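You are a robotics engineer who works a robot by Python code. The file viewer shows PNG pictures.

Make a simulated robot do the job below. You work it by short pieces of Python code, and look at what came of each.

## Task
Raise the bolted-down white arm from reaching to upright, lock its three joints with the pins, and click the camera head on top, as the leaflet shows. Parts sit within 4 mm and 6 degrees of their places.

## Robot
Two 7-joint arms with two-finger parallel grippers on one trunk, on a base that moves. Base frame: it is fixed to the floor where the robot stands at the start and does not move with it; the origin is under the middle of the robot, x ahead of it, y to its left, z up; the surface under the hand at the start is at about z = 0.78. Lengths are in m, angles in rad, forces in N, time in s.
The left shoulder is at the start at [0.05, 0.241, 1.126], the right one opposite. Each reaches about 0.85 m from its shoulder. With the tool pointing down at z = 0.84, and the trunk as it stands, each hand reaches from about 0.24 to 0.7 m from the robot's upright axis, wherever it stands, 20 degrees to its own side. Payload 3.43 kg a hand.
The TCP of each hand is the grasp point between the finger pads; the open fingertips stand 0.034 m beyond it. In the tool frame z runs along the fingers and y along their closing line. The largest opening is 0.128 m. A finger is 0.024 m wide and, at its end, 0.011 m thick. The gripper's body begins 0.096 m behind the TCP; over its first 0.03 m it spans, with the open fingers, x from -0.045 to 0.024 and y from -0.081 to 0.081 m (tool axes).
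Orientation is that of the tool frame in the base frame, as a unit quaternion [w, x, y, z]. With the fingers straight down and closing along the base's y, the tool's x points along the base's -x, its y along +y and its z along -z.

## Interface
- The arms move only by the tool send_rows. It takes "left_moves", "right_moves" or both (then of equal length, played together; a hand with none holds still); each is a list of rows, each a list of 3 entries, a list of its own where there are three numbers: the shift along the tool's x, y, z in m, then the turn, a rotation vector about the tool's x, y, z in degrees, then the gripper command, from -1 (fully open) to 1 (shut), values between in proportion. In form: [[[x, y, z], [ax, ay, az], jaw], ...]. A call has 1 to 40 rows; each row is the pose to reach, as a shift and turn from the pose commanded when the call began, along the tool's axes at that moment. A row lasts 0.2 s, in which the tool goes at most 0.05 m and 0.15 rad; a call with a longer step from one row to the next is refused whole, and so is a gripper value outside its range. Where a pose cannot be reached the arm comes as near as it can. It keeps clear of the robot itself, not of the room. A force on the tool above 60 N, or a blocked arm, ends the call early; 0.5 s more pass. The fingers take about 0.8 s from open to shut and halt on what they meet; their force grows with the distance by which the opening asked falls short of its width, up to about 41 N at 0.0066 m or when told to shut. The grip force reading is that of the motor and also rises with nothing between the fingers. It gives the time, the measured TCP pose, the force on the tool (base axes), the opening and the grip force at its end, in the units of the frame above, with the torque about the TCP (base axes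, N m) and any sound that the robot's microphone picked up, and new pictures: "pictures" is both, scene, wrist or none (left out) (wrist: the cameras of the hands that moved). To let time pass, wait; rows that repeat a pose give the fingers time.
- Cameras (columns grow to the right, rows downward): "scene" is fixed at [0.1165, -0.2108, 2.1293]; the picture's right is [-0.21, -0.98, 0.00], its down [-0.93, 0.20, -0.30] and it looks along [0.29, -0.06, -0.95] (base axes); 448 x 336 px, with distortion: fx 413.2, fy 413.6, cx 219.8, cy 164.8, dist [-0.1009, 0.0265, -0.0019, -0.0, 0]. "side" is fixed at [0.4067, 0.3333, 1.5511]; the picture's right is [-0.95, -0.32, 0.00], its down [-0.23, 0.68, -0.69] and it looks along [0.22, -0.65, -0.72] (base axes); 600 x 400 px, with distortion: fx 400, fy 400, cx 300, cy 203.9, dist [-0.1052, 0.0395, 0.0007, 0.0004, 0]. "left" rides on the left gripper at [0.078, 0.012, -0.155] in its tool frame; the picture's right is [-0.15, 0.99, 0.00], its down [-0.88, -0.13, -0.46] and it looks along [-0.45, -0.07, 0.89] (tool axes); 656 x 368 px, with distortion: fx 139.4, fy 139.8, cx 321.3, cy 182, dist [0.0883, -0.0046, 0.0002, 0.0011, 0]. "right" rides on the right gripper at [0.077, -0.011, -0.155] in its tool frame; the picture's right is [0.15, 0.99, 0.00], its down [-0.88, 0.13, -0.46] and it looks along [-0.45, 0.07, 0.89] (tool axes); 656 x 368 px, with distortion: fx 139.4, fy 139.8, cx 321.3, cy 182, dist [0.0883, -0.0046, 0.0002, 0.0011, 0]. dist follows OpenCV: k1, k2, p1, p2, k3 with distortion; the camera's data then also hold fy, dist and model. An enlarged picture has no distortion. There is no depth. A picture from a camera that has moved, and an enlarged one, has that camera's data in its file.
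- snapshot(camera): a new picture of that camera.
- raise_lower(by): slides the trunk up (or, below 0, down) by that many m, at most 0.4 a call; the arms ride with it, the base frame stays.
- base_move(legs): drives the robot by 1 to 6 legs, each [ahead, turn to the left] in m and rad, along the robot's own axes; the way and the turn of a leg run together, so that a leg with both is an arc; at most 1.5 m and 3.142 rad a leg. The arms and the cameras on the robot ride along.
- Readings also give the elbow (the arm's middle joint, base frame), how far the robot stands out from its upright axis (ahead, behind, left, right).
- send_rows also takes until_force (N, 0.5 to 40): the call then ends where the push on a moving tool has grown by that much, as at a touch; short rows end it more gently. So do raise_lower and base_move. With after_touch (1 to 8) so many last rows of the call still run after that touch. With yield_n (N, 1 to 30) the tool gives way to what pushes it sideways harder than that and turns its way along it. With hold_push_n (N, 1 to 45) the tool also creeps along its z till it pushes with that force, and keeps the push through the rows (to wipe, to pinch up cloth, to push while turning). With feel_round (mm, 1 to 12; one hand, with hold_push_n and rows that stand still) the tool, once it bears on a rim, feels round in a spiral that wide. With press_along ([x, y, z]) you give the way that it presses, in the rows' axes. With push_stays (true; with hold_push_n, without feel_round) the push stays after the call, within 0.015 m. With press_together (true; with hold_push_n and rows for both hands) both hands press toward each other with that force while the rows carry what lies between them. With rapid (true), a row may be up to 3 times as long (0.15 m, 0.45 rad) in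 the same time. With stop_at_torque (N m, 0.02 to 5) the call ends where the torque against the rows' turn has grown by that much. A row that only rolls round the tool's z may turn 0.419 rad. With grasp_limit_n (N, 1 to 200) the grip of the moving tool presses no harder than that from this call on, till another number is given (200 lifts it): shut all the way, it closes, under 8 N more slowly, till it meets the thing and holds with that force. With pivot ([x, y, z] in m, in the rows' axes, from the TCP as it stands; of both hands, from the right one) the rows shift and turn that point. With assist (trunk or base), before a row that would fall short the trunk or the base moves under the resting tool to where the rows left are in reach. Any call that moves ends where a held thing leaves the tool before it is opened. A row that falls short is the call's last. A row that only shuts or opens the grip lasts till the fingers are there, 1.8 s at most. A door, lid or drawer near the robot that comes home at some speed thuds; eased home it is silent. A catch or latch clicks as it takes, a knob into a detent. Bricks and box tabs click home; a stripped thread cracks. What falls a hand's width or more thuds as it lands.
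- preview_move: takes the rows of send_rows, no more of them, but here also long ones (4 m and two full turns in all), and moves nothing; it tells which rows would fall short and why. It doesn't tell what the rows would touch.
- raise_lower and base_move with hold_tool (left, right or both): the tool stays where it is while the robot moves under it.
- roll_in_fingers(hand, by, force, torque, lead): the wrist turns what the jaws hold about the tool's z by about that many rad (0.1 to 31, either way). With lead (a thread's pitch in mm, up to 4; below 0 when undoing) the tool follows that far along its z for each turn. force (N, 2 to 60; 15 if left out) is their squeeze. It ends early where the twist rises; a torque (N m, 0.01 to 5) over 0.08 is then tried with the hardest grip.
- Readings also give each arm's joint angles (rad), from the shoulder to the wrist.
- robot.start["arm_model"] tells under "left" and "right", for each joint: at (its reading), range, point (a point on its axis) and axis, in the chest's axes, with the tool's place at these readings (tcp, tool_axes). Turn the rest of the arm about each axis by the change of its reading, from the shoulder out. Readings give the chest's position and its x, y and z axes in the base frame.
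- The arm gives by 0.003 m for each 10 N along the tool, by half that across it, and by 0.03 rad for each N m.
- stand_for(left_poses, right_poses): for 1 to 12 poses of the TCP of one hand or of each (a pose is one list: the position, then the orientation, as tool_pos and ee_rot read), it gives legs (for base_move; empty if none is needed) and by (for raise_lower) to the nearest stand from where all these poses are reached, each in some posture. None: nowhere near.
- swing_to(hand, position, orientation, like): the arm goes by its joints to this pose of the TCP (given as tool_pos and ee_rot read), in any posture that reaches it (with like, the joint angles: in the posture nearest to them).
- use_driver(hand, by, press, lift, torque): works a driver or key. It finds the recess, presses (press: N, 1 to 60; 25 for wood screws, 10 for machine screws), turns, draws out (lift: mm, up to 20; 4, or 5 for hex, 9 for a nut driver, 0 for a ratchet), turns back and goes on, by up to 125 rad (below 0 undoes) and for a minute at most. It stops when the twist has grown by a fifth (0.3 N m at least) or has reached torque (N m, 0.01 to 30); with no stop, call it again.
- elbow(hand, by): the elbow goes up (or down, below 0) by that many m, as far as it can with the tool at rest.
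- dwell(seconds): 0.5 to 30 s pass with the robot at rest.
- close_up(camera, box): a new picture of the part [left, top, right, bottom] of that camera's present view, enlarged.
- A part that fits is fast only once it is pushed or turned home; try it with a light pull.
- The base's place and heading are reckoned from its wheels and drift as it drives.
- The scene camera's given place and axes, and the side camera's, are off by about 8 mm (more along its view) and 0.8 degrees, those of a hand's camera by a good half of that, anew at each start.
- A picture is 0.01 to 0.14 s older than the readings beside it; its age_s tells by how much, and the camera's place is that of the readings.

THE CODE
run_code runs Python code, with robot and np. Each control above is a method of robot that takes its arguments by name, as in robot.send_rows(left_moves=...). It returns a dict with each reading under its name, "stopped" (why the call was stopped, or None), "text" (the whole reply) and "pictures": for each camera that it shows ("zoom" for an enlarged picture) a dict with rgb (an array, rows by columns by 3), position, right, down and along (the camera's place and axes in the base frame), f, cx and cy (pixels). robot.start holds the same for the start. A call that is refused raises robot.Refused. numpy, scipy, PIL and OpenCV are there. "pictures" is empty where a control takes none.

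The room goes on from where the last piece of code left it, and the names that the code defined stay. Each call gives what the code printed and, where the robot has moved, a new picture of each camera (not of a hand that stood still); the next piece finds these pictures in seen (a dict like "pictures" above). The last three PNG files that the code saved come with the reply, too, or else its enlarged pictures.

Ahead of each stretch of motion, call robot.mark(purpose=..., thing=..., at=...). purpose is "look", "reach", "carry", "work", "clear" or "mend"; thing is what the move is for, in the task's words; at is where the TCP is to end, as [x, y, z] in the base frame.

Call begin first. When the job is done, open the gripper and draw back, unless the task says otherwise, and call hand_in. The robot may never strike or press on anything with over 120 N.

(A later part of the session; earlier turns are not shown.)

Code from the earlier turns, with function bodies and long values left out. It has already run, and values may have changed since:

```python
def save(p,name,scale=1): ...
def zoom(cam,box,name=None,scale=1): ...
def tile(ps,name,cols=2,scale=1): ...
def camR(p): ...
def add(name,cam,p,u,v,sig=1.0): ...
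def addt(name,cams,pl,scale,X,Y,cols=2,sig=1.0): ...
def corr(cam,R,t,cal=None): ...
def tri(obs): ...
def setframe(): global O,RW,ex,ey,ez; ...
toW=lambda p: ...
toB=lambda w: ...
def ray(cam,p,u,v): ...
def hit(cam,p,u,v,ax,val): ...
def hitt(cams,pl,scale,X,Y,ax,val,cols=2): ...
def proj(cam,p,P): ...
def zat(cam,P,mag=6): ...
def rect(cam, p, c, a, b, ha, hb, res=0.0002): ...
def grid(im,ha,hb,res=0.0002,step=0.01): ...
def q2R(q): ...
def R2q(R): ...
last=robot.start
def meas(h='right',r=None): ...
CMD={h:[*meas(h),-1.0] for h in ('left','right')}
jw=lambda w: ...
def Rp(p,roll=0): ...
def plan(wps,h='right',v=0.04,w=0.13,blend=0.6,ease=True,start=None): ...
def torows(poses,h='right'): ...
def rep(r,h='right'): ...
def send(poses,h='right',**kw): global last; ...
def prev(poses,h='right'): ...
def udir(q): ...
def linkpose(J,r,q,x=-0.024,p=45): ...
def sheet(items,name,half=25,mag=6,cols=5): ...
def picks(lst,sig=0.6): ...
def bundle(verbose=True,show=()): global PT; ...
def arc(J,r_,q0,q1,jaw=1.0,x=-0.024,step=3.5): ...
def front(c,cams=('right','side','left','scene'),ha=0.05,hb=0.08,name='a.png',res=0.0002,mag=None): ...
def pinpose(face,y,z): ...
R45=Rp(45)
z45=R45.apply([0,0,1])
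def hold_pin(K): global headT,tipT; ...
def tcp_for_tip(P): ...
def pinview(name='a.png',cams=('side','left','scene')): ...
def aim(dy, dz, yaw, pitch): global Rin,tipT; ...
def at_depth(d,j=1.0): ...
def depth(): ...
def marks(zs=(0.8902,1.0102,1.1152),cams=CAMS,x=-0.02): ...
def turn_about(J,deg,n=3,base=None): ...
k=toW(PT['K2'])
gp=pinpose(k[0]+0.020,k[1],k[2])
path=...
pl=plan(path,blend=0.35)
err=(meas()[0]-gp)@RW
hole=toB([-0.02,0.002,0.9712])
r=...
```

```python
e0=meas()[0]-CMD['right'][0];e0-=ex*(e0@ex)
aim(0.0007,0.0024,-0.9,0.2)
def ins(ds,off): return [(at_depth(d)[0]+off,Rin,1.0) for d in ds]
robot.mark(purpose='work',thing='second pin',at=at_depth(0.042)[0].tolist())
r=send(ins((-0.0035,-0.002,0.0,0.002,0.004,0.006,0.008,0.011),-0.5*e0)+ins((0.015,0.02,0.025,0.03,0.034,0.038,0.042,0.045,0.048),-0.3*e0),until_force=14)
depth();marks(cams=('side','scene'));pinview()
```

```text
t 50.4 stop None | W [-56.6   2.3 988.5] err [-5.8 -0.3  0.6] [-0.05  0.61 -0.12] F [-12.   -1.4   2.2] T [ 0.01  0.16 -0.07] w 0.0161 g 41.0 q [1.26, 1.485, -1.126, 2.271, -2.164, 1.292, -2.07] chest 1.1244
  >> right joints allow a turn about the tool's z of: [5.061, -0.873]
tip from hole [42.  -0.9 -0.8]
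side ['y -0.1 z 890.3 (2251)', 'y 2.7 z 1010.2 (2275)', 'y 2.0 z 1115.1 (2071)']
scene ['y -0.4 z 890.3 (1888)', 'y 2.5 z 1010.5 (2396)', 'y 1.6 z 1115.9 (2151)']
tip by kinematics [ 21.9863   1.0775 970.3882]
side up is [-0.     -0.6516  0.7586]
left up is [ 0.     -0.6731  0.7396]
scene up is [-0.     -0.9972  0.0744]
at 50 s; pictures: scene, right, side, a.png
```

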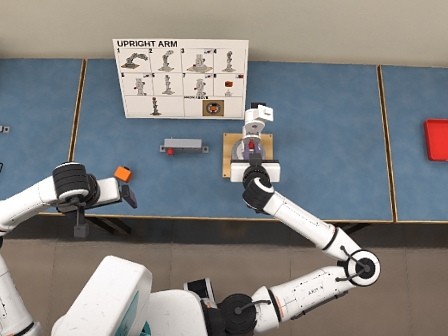

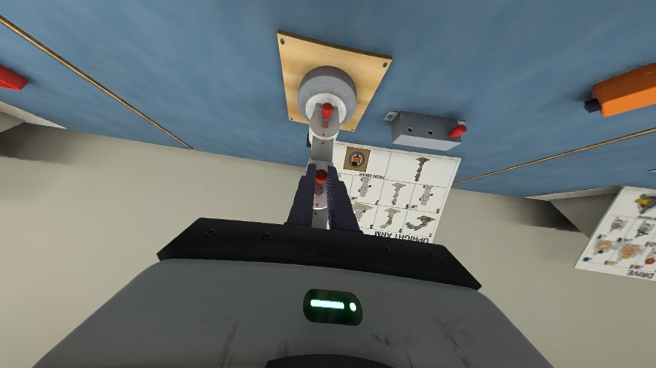

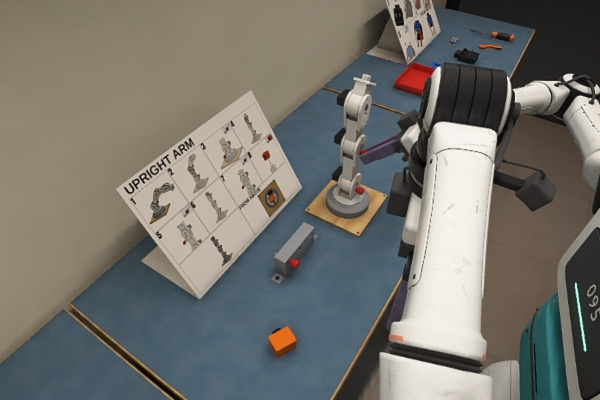

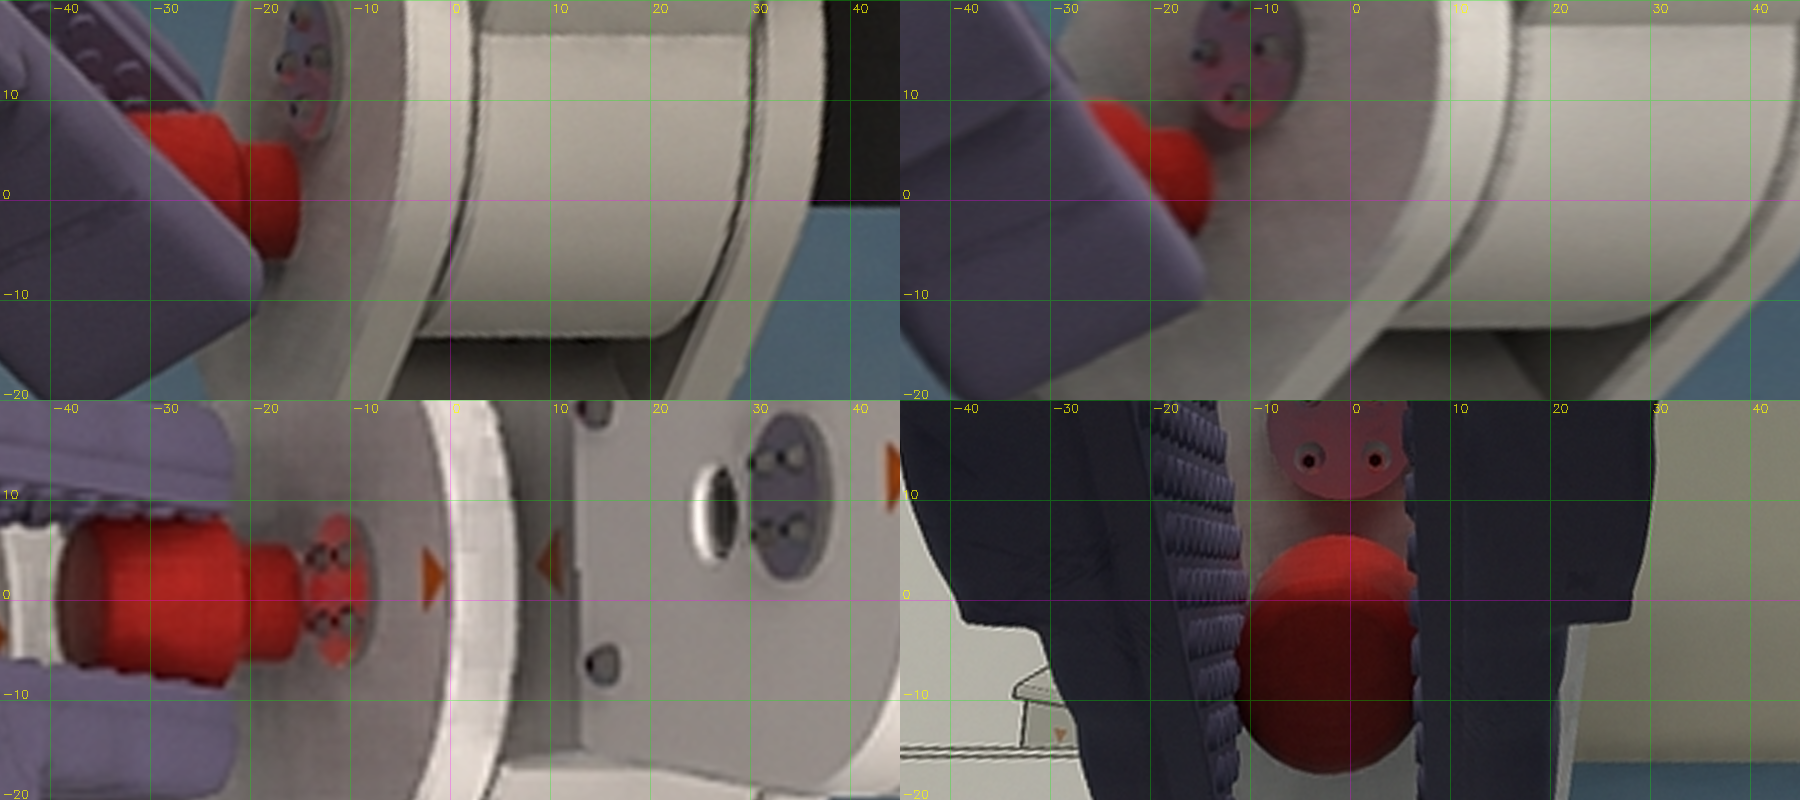

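```python
r=send([(at_depth(0.045)[0]-0.3*e0-d*ey,Rin,1.0) for d in (0.002,0.004,0.0056)])
depth();marks(cams=('side','scene'));save(zat('side',hole),'a.png')
```

```text
t 51.2 stop None | W [-56.8   2.  988.3] err [-3.   4.9  0.4] [0.44 0.42 0.56] F [-2.3  6.7 -0.5] T [0.14 0.15 0.06] w 0.0161 g 40.6 q [1.255, 1.506, -1.124, 2.276, -2.155, 1.264, -2.079] chest 1.1247
  >> right joints allow a turn about the tool's z of: [5.061, -0.873]
tip from hole [41.8 -0.2 -0.8]
side ['y -0.1 z 890.3 (2283)', 'y 2.7 z 1010.2 (2301)', 'y 2.0 z 1115.2 (2073)']
scene ['y -0.7 z 890.4 (1540)', 'y 2.4 z 1010.5 (2363)', 'y 1.6 z 1115.9 (2159)']
at 51 s; pictures: scene, side, a.png
```

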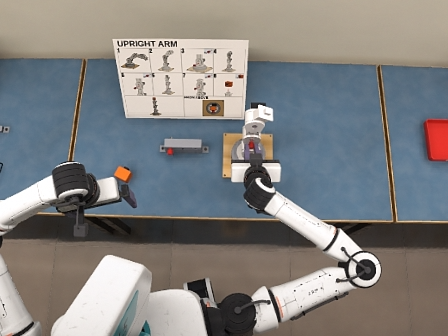

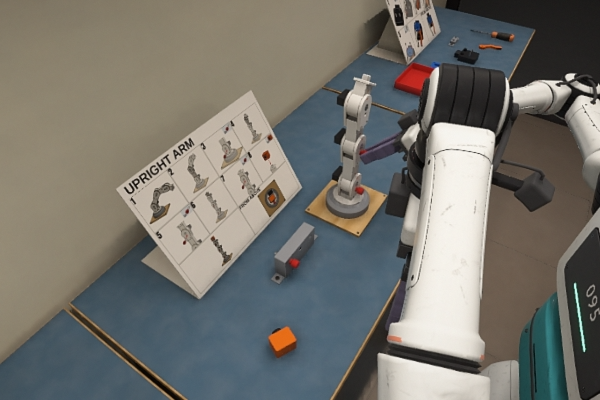

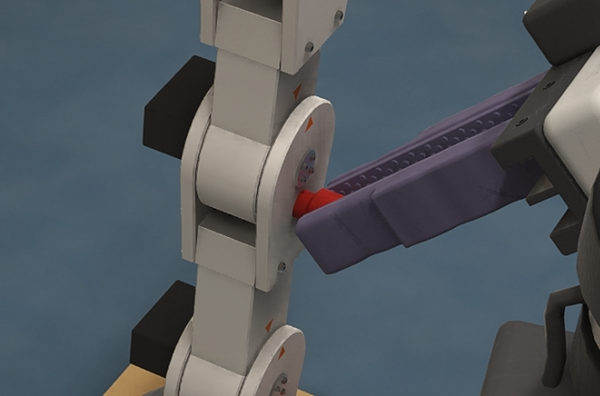

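```python
r=send([(at_depth(0.046)[0]-0.3*e0-d*ey,Rin,1.0) for d in (0.007,0.0083)])
depth();marks(cams=('side','scene'))
front(toB([-0.018,-0.01,1.12]),cams=('side','left','scene'),ha=0.045,hb=0.04,res=0.00015)
```

```text
t 52.0 stop None | W [-56.3  -0.3 988.1] err [-3.6  5.4  0.2] [0.61 0.44 0.75] F [-5.9  8.3  1.5] T [0.17 0.1  0.03] w 0.0162 g 41.3 q [1.251, 1.517, -1.124, 2.272, -2.152, 1.246, -2.086] chest 1.1248
  >> right joints allow a turn about the tool's z of: [5.061, -0.873]
tip from hole [42.3 -2.1 -1. ]
side ['y -0.1 z 890.3 (2236)', 'y 1.4 z 1010.2 (2311)', 'y -0.3 z 1115.2 (2067)']
scene ['y -2.0 z 889.4 (210)', 'y 1.1 z 1010.5 (2390)', 'y -0.8 z 1115.9 (2171)']
at 52 s; pictures: scene, side, a.png
```

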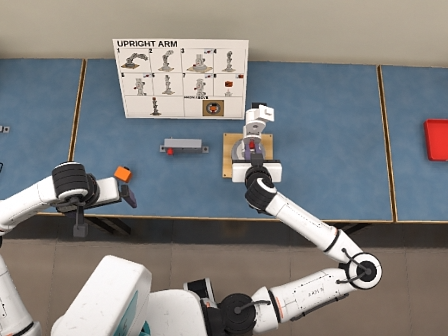

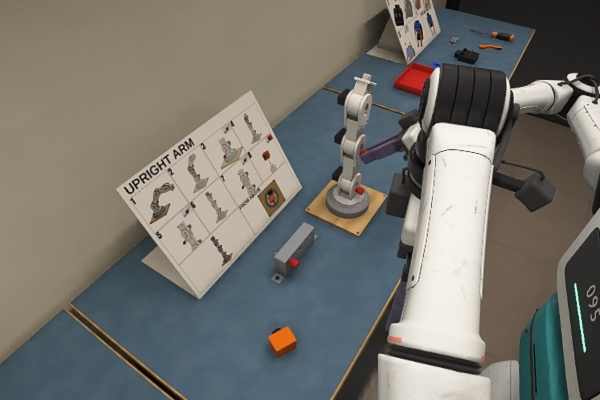

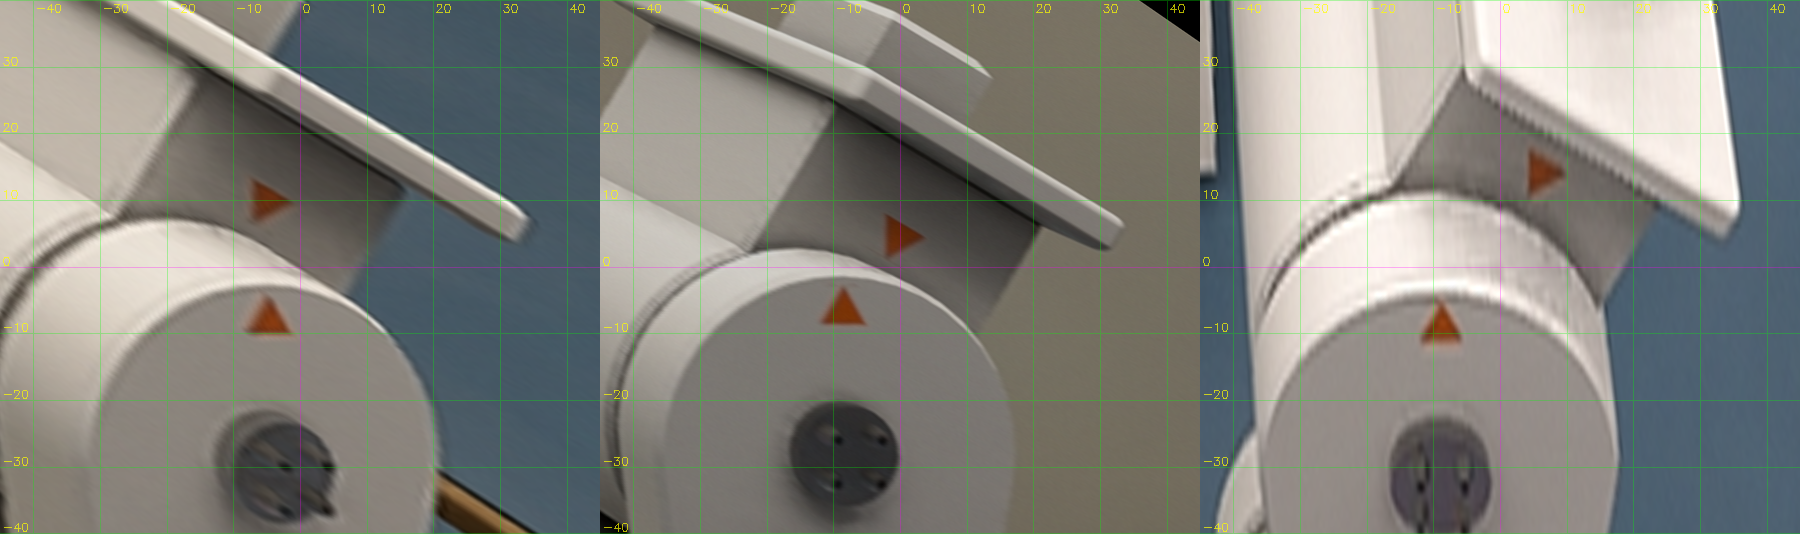

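```python
robot.mark(purpose='clear',thing='second pin',at=toB([-0.078,0,1.015]).tolist())
pr=at_depth(0.0445)[0]-0.3*e0-0.002*ey
r=send([(pr,Rin,1.0),(pr,Rin,jw(0.036))])
J3=toB([0,-0.0002,1.0942]);g3=linkpose(J3,0.056,30.7,x=-0.018)
pre=g3[0]-0.05*g3[1].apply([0,0,1])
robot.mark(purpose='reach',thing='top link of the white arm',at=g3[0].tolist())
pl=plan([(toB([-0.078,0,1.015]),R45,jw(0.05),0.03),(g3[0]-0.06*ex-0.01*ez,Rp(45,28),jw(0.07)),(g3[0]-0.04*ex+0.004*udir(30),g3[1],jw(0.07)),(*g3,jw(0.07),0.022)],blend=0.3)
prev(pl)
r=send(pl)
c=J3+0.03*udir(30)
tile([zat('side',c),zat('right',c,4),zat('left',c),zat('scene',c)],'a.png',2,1.1)
```

```text
t 52.9 stop None | W [-55.5   0.8 987.4] err [-1.2  0.1 -0.5] [0.05 0.   0.13] F [ 0.2 -0.7 -0.2] T [ 0.   -0.01  0.  ] w 0.0363 g 0.0 q [1.248, 1.504, -1.126, 2.281, -2.178, 1.264, -2.065] chest 1.126
  >> right joints allow a turn about the tool's z of: [5.061, -0.873]
every row is in reach
t 55.1 stop None | W [ -19.3  -29.6 1142.6] err [-1.3 -0.8  0.2] [-0.01 -0.1  -0.03] F [-0.2 -0.4 -0.4] T [0.   0.   0.02] w 0.0704 g 0.0 q [1.419, 1.545, -0.876, 1.88, -1.527, 1.18, -2.297] chest 1.1261
  >> right joints allow a turn about the tool's z of: [5.236, -0.698]
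at 55 s; pictures: scene, right, side, a.png
```

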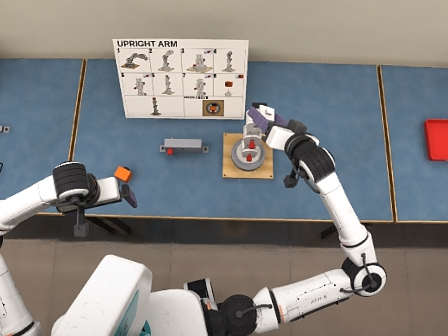

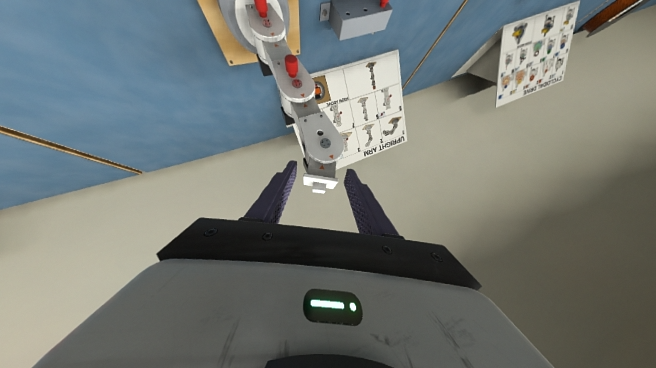

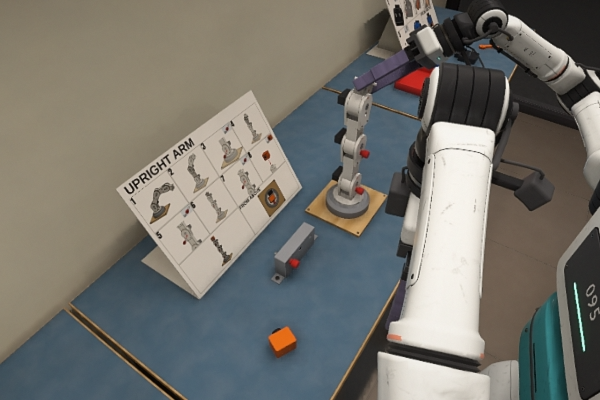

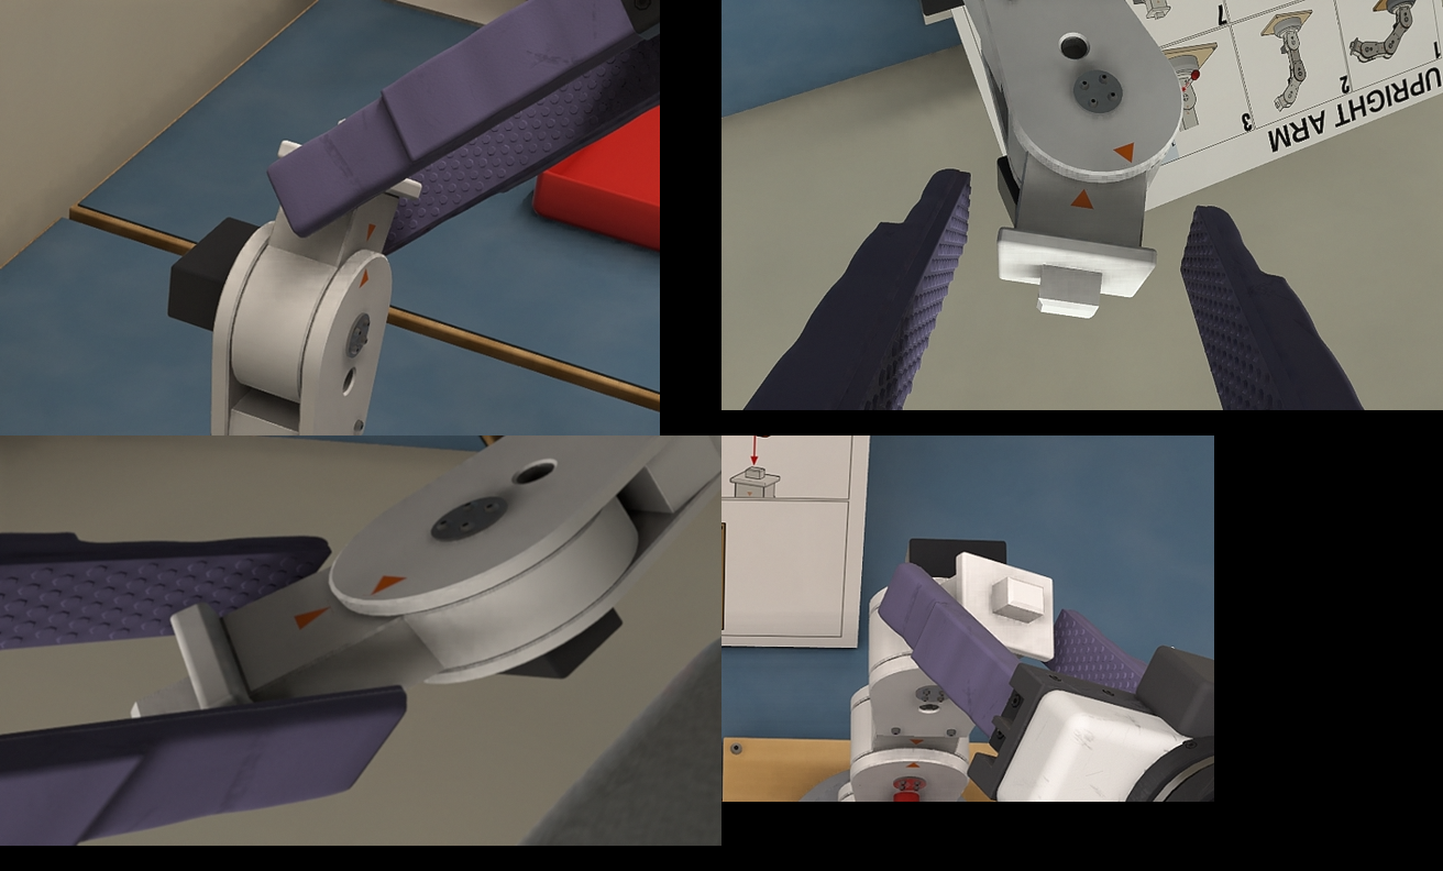

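```python
r=send([(*g3,1.0)])
a=arc(J3,0.056,30.7,-0.5,x=-0.018,step=4)
robot.mark(purpose='work',thing='top link of the white arm',at=a[-1][0].tolist())
r=send(a,until_force=20)
marks();front(toB([-0.02,0,1.11]),cams=('right','left','side'),ha=0.04,hb=0.05,res=0.00014,mag=5)
```

```text
t 56.8 stop None | W [ -19.   -30.4 1142. ] err [-1.  -1.6 -0.4] [-0.08 -0.17 -0.19] F [0.9 0.2 0. ] T [ 0.02 -0.    0.  ] w 0.0457 g 41.1 q [1.419, 1.545, -0.876, 1.88, -1.529, 1.18, -2.295] chest 1.1261
  >> right joints allow a turn about the tool's z of: [5.236, -0.698]
t 58.8 stop None | W [ -19.8   -0.5 1151.6] err [-1.8 -0.7  1.4] [ 0.11 -0.11 -0.21] F [ 0.4 -1.2  2.3] T [0.06 0.08 0.07] w 0.0457 g 40.5 q [1.628, 1.22, -0.97, 1.946, -1.955, 1.689, -2.325] chest 1.1261
  >> right joints allow a turn about the tool's z of: [5.411, -0.698]
scene ['-', '-', '-']
side ['y -0.1 z 890.3 (2194)', 'y 0.7 z 1010.2 (2155)', 'y -0.9 z 1115.2 (2068)']
left ['y -1.9 z 888.3 (1978)', 'y -1.1 z 1008.5 (1991)', 'y -2.7 z 1113.8 (2050)']
right ['y -0.0 z 886.4 (2093)', 'y 0.5 z 1007.4 (2110)', 'y -1.3 z 1113.2 (2087)']
at 59 s; pictures: scene, right, side, a.png
```

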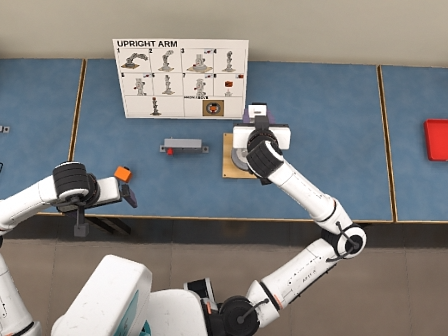

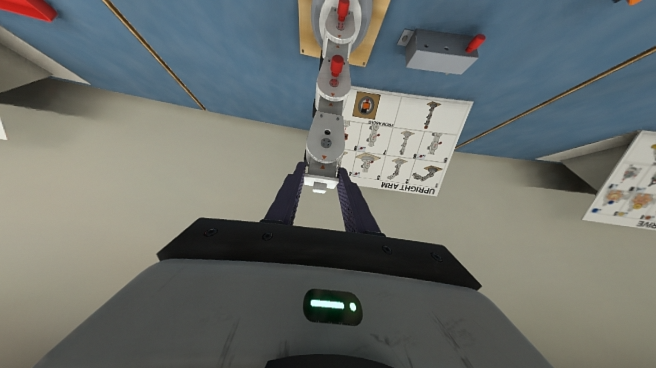

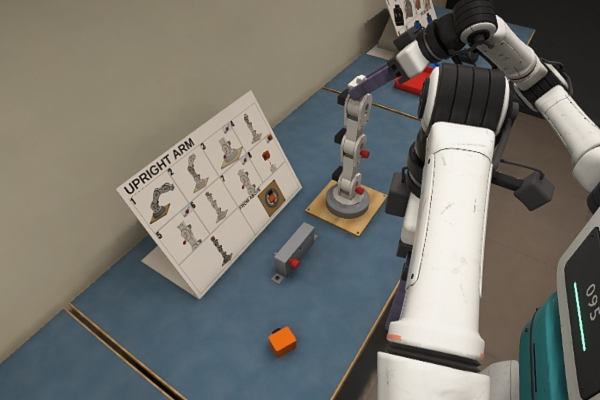

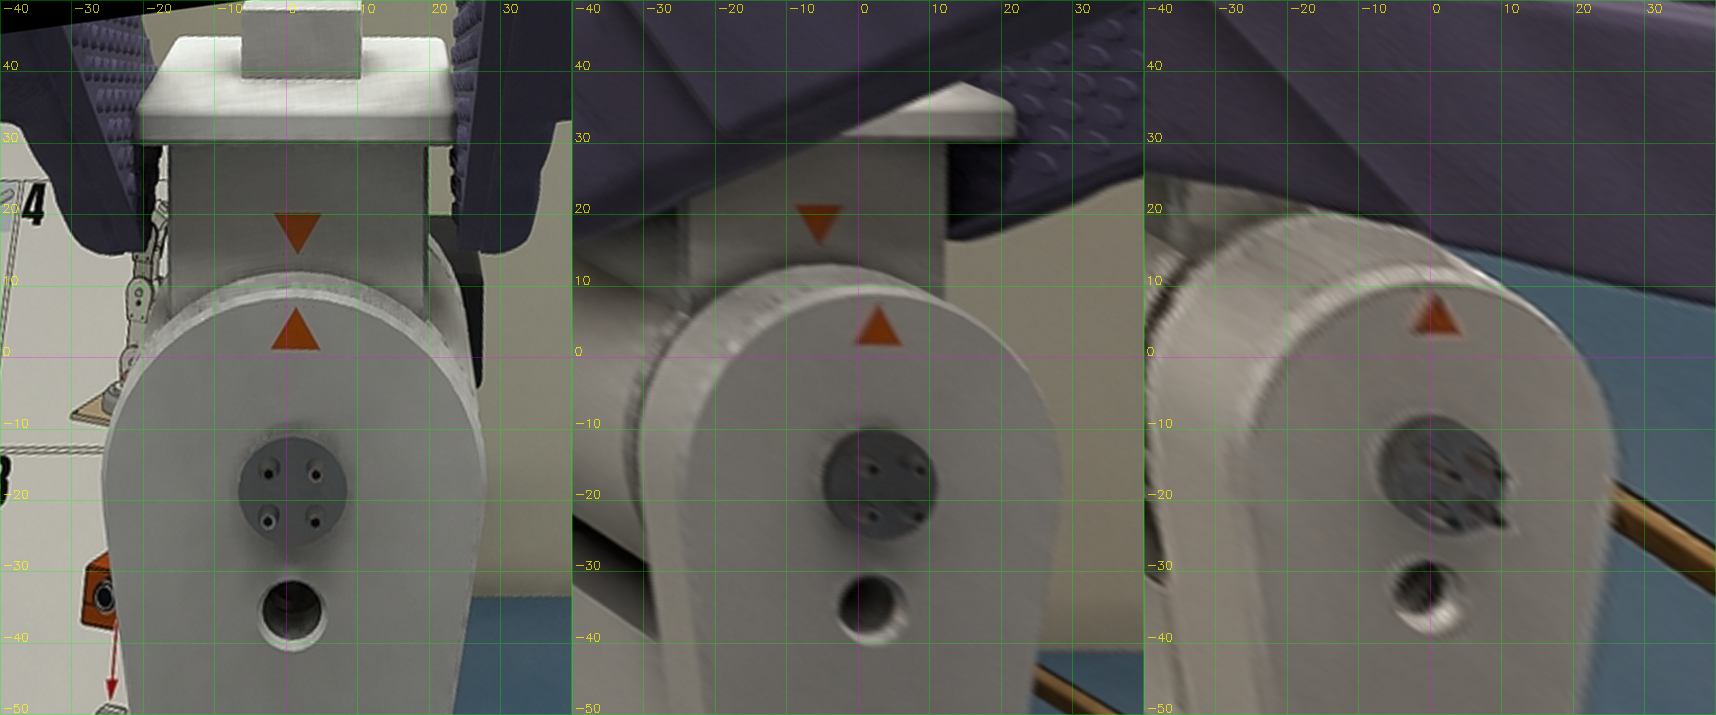

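```python
robot.mark(purpose='clear',thing='top link of the white arm',at=toB([-0.075,0,1.155]).tolist())
r=send([(CMD['right'][0],CMD['right'][1],jw(0.066))])
marks(cams=('side',))
k=toW(PT['K1']);gp=pinpose(k[0]+0.0195,k[1]+0.0005,k[2])
path=[(toB([-0.075,0.0,1.155]),R45,jw(0.066)),(toB([-0.085,0.07,1.09]),R45,jw(0.05)),(gp-0.035*z45,R45,jw(0.03)),(gp,R45,jw(0.03),0.015)]
pl=plan(path,blend=0.35);pl.append(pl[-1])
ll=plan([(np.array([0.29,0.22,1.06]),CMD['left'][1],-1.0)],h='left',v=0.03);ll+=[ll[-1]]*(len(pl)-len(ll))
print(robot.preview_move(left_moves=torows(ll,'left'),right_moves=torows(pl))['text'],len(pl))
c=toB([0,0,1.144]);tile([zat('side',c),zat('right',c),zat('left',c)],'a.png',2,1.1)
ZT={cam:zat(cam,c) for cam in ('right','left')}
```

```text
t 59.7 stop None | W [ -19.8   -0.1 1150.5] err [-1.8 -0.4  0.3] [ 0.11 -0.07 -0.2 ] F [-0.1  0.9  0.7] T [-0.   -0.02 -0.02] w 0.0655 g 0.0 q [1.628, 1.222, -0.97, 1.948, -1.955, 1.689, -2.323] chest 1.1261
  >> right joints allow a turn about the tool's z of: [5.411, -0.698]
side ['y -0.1 z 890.3 (2180)', 'y 0.8 z 1010.2 (2169)', 'y -0.8 z 1115.2 (2093)']
every row is in reach 16
at 60 s; pictures: scene, right, side, a.png
```

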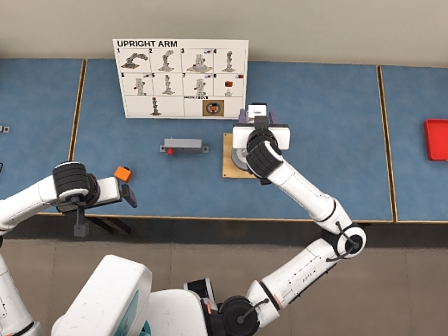

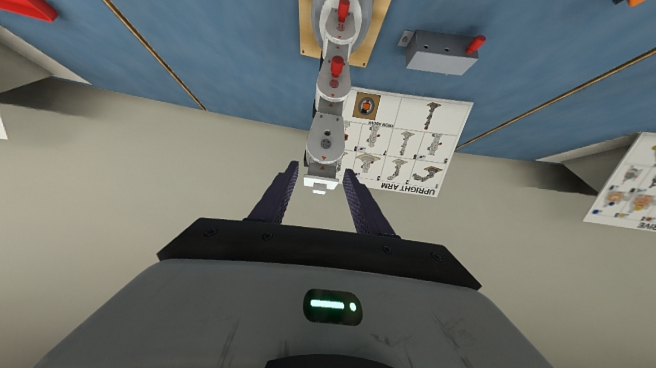

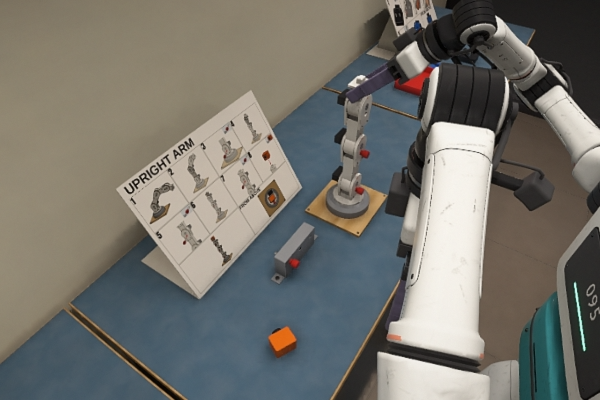

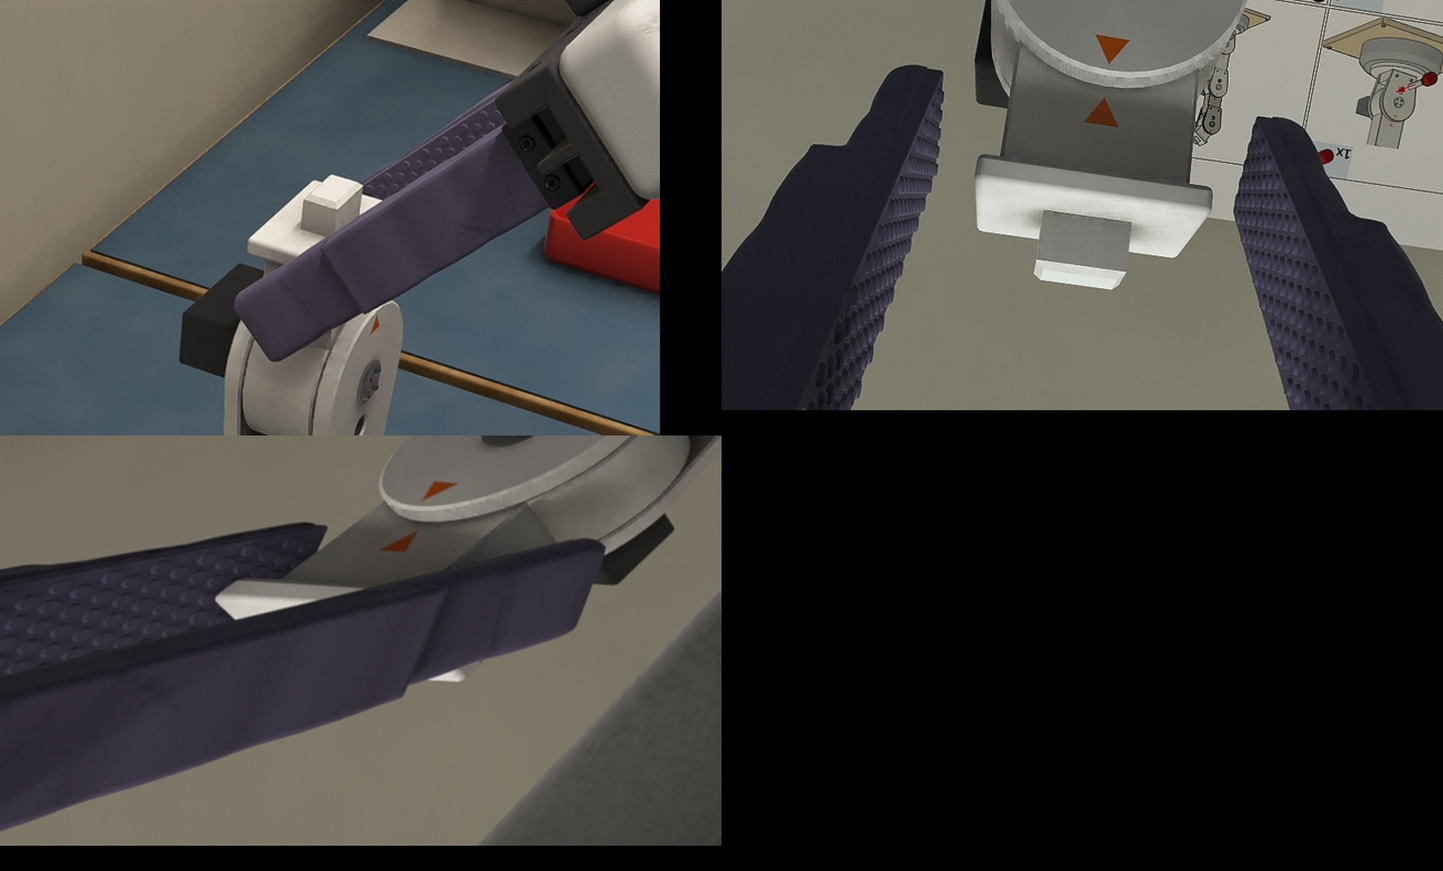

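```python
robot.mark(purpose='reach',thing='third pin',at=gp.tolist())
r=send(pl,left_moves=torows(ll,'left'));CMD['left']=list(ll[-1])
err=(meas()[0]-gp)@RW
if np.abs(err).max()<0.003 and not r['stopped']:
    r=send([(gp,R45,1.0)])
tile([zat(c,PT['K1']) for c in ('side','right')],'a.png',2,1.2)
```

```text
t 63.2 stop None | W [-32.6 263.7 843. ] err [-1.8  0.9 -1.7] [-0.17 -0.04  0.14] F [ 0.  -0.2  0.8] T [-0.03  0.    0.04] w 0.0296 g 0.1 q [1.187, 0.553, -1.491, 1.862, -2.704, 1.536, -1.574] chest 1.1268
  >> left joints allow a turn about the tool's z of: [1.222, -5.061]
  >> right joints allow a turn about the tool's z of: [4.712, -2.094]
t 64.2 stop None | W [-31.4 263.1 844.8] err [-0.6  0.3  0.1] [-0.17  0.11  0.41] F [0.  2.  0.6] T [0.01 0.02 0.12] w 0.0158 g 41.0 q [1.187, 0.555, -1.491, 1.862, -2.702, 1.532, -1.576] chest 1.1268
  >> right joints allow a turn about the tool's z of: [4.712, -2.094]
at 64 s; pictures: scene, right, left, side, a.png
```

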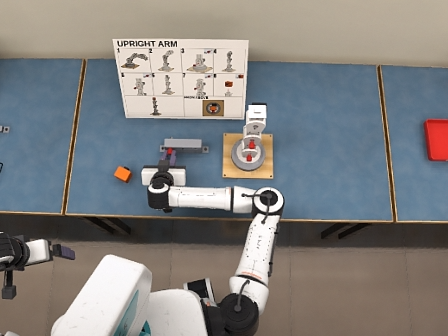

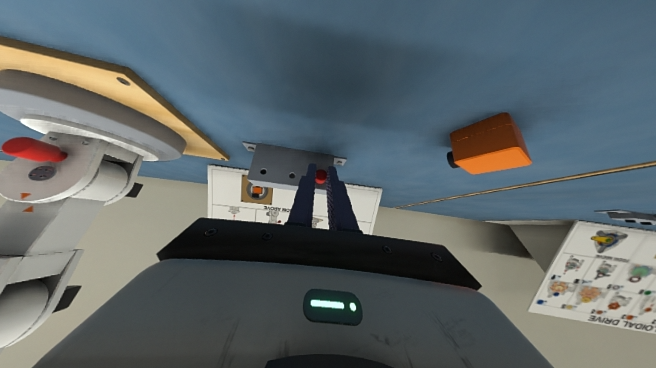

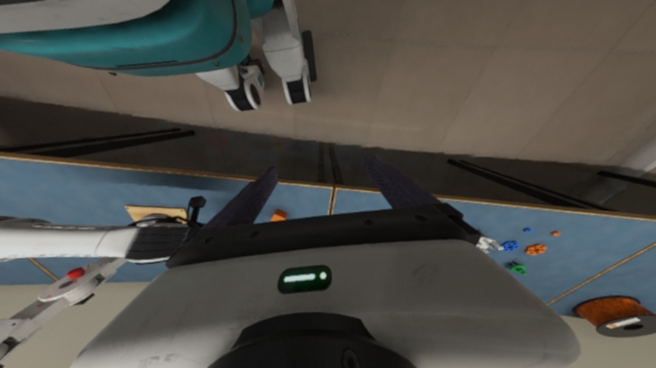

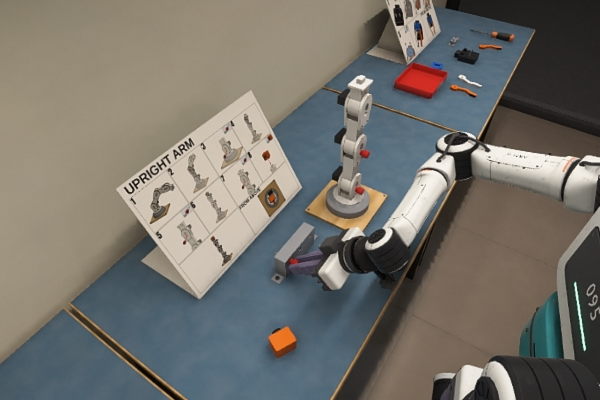

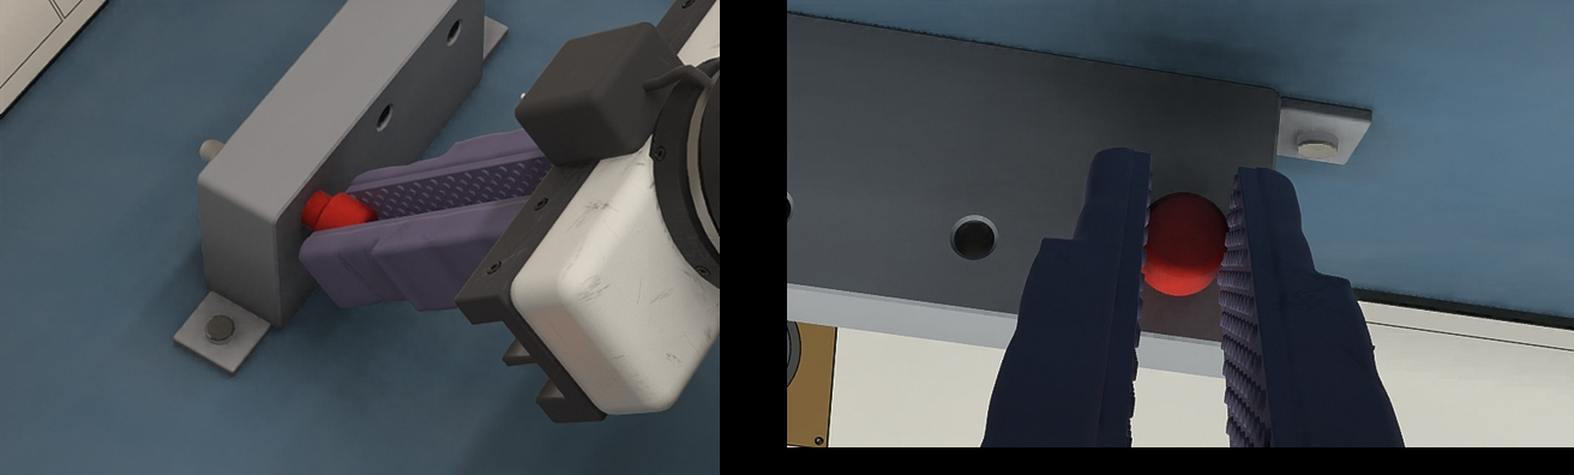

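```python
hc=np.array([0.555,0.019,0.803]);ZH={c:zat(c,hc,5 if c=='right' else 6) for c in ('right','side','scene')}
for cam in ('side','scene'): ZT[cam]=zat(cam,toB([0,0,1.144]))
hold_pin('K1');tipT[1]=-0.002
hole=toB([-0.02,-0.0003,1.0762])
robot.mark(purpose='carry',thing='third pin',at=tcp_for_tip(hole+0.043*ex).tolist())
r=send(plan([(gp-0.048*ex,R45,1.0)],v=0.01),until_force=20)
if not r['stopped']:
    pi=tcp_for_tip(hole-0.005*ex)
    r=send(plan([(gp-0.064*ex+0.008*ez,R45,1.0),(pi-0.008*ex+0.04*ey-0.02*ez,R45,1.0),(pi,R45,1.0)],blend=0.3)+[(pi,R45,1.0)])
pinview(cams=('side','scene'))
```

```text
head,tip in tool [ 1.4119 -0.8441 24.1913] [-43.2215  -1.2897  68.6509]
t 66.7 stop None | W [-79.3 264.2 846.5] err [-0.5  1.4  1.8] [-0.18 -0.04 -0.11] F [-0.2  0.   0.4] T [ 0.    0.   -0.04] w 0.0158 g 41.3 q [1.211, 0.55, -1.566, 2.011, -2.704, 1.648, -1.447] chest 1.1256
  >> right joints allow a turn about the tool's z of: [4.538, -2.269]
t 69.3 stop None | W [-103.9    1.6 1095.6] err [ 0.2 -0.1  1.4] [-0.05  0.23  0.08] F [ 0.2 -0.3  0. ] T [-0.02  0.03 -0.01] w 0.0161 g 40.9 q [1.682, 1.487, -1.115, 2.335, -1.862, 1.593, -2.115] chest 1.1262
  >> right joints allow a turn about the tool's z of: [5.061, -0.873]
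tip by kinematics [ -24.9105   -0.2546 1077.298 ]
side up is [-0.     -0.5752  0.818 ]
scene up is [ 0.     -0.9965  0.0839]
at 69 s; pictures: scene, right, side, a.png
```

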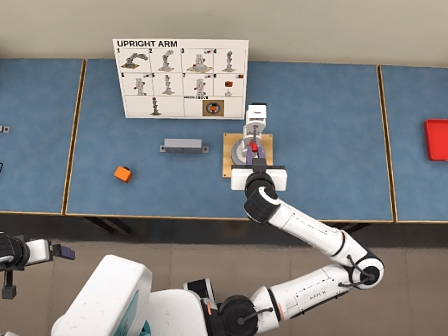

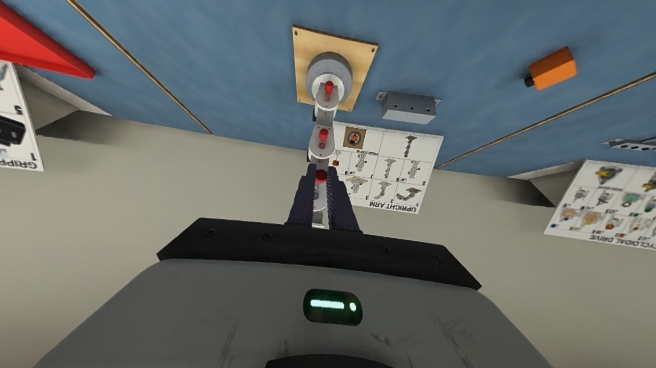

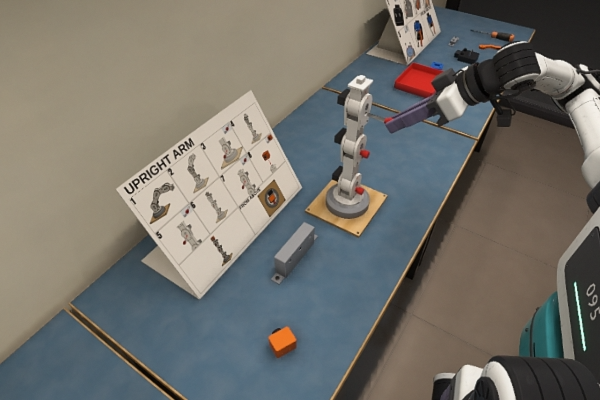

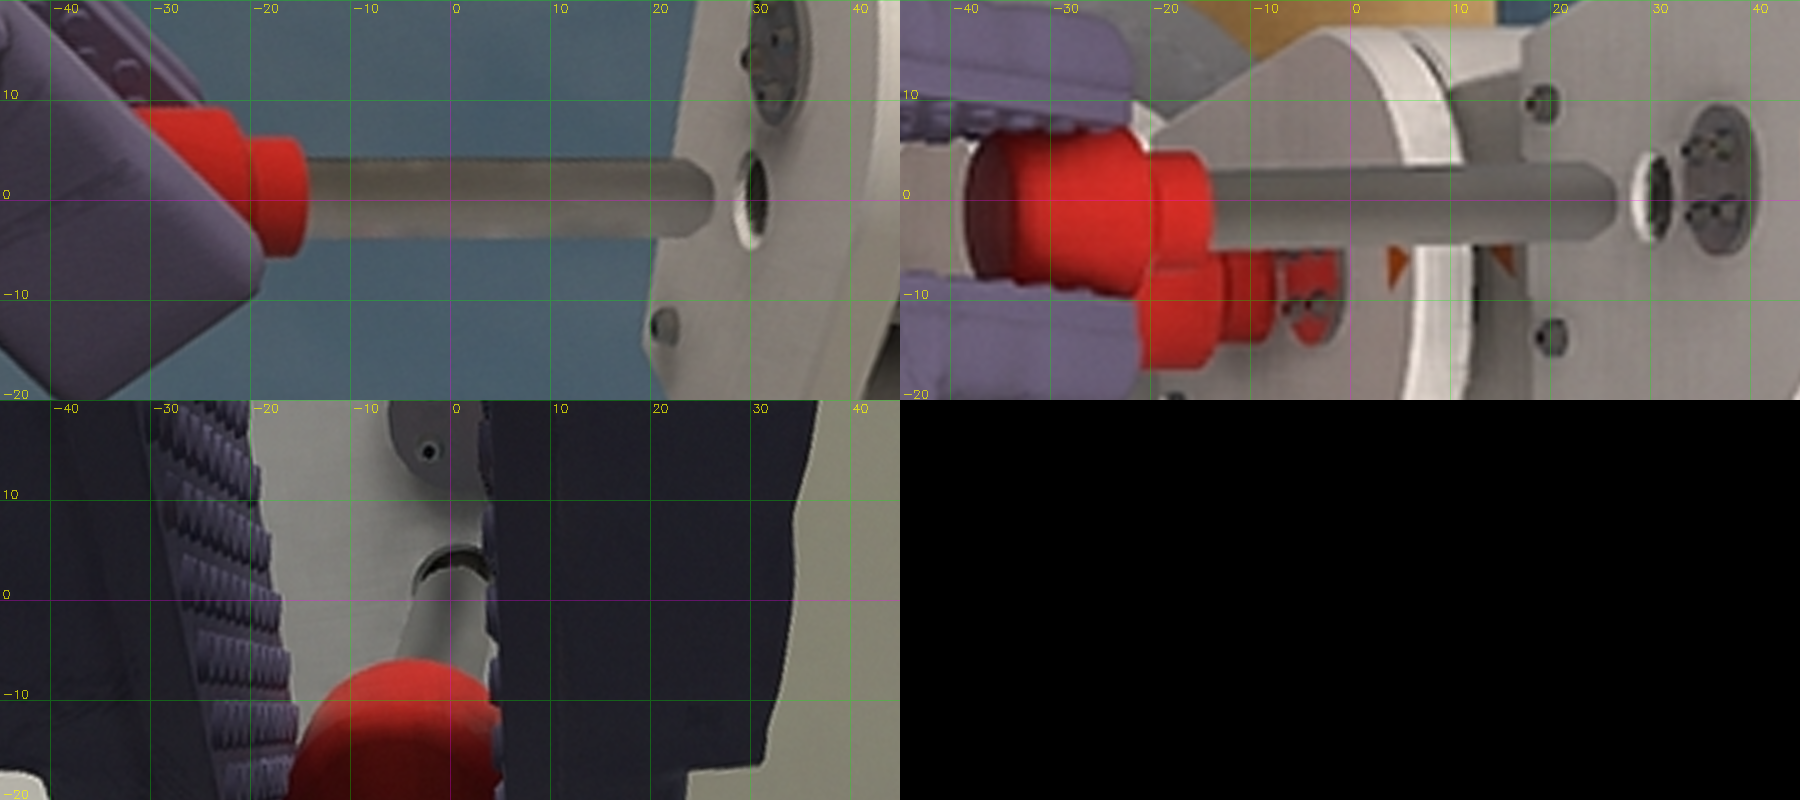

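```python
e0=meas()[0]-CMD['right'][0];e0-=ex*(e0@ex)
aim(0.0005,0.0007,-1.1,-0.6)
robot.mark(purpose='work',thing='third pin',at=at_depth(0.042)[0].tolist())
r=send(ins((-0.003,-0.001,0.001,0.004,0.007,0.011),-0.5*e0)+ins((0.015,0.02,0.025,0.03,0.034,0.038,0.042,0.045,0.048),-0.4*e0),until_force=15)
depth();marks(cams=('side','scene'));pinview(cams=('side','scene'))
ims=[grid(rect(c,ZH[c],np.r_[hc[:2],0.8175],-ey,ex,0.04,0.04,0.00013),0.04,0.04,0.00013) for c in ('scene','side','right')]
ims+=[grid(rect(c,ZT[c],toB([0,0,1.1442]),-ey,ex,0.04,0.04,0.00013),0.04,0.04,0.00013) for c in ('scene','side')]
ims+=[grid(rect('right',ZT['right'],toB([-0.007,0,1.1442]),-ey,ez,0.04,0.04,0.00013),0.04,0.04,0.00013)]
tile(ims,'b.png',3)
```

```text
t 72.7 stop None | W [ -56.8   -0.3 1093.4] err [-5.6  0.  -0.1] [-0.05  0.38 -0.01] F [-11.2   1.2   1.2] T [0.02 0.1  0.02] w 0.0162 g 41.1 q [1.632, 1.415, -1.138, 2.18, -1.929, 1.52, -2.208] chest 1.126
  >> right joints allow a turn about the tool's z of: [5.236, -0.698]
tip from hole [42.3  0.  -1.2]
side ['y -0.1 z 890.3 (2262)', 'y 0.8 z 1010.2 (2184)', 'y -0.8 z 1115.2 (2321)']
scene ['-', 'y -1.8 z 1009.6 (183)', 'y -1.2 z 1115.9 (2446)']
tip by kinematics [  22.2777   -0.267  1075.003 ]
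side up is [-0.     -0.5752  0.818 ]
scene up is [ 0.     -0.9965  0.0839]
at 73 s; pictures: scene, right, side, a.png, b.png
```

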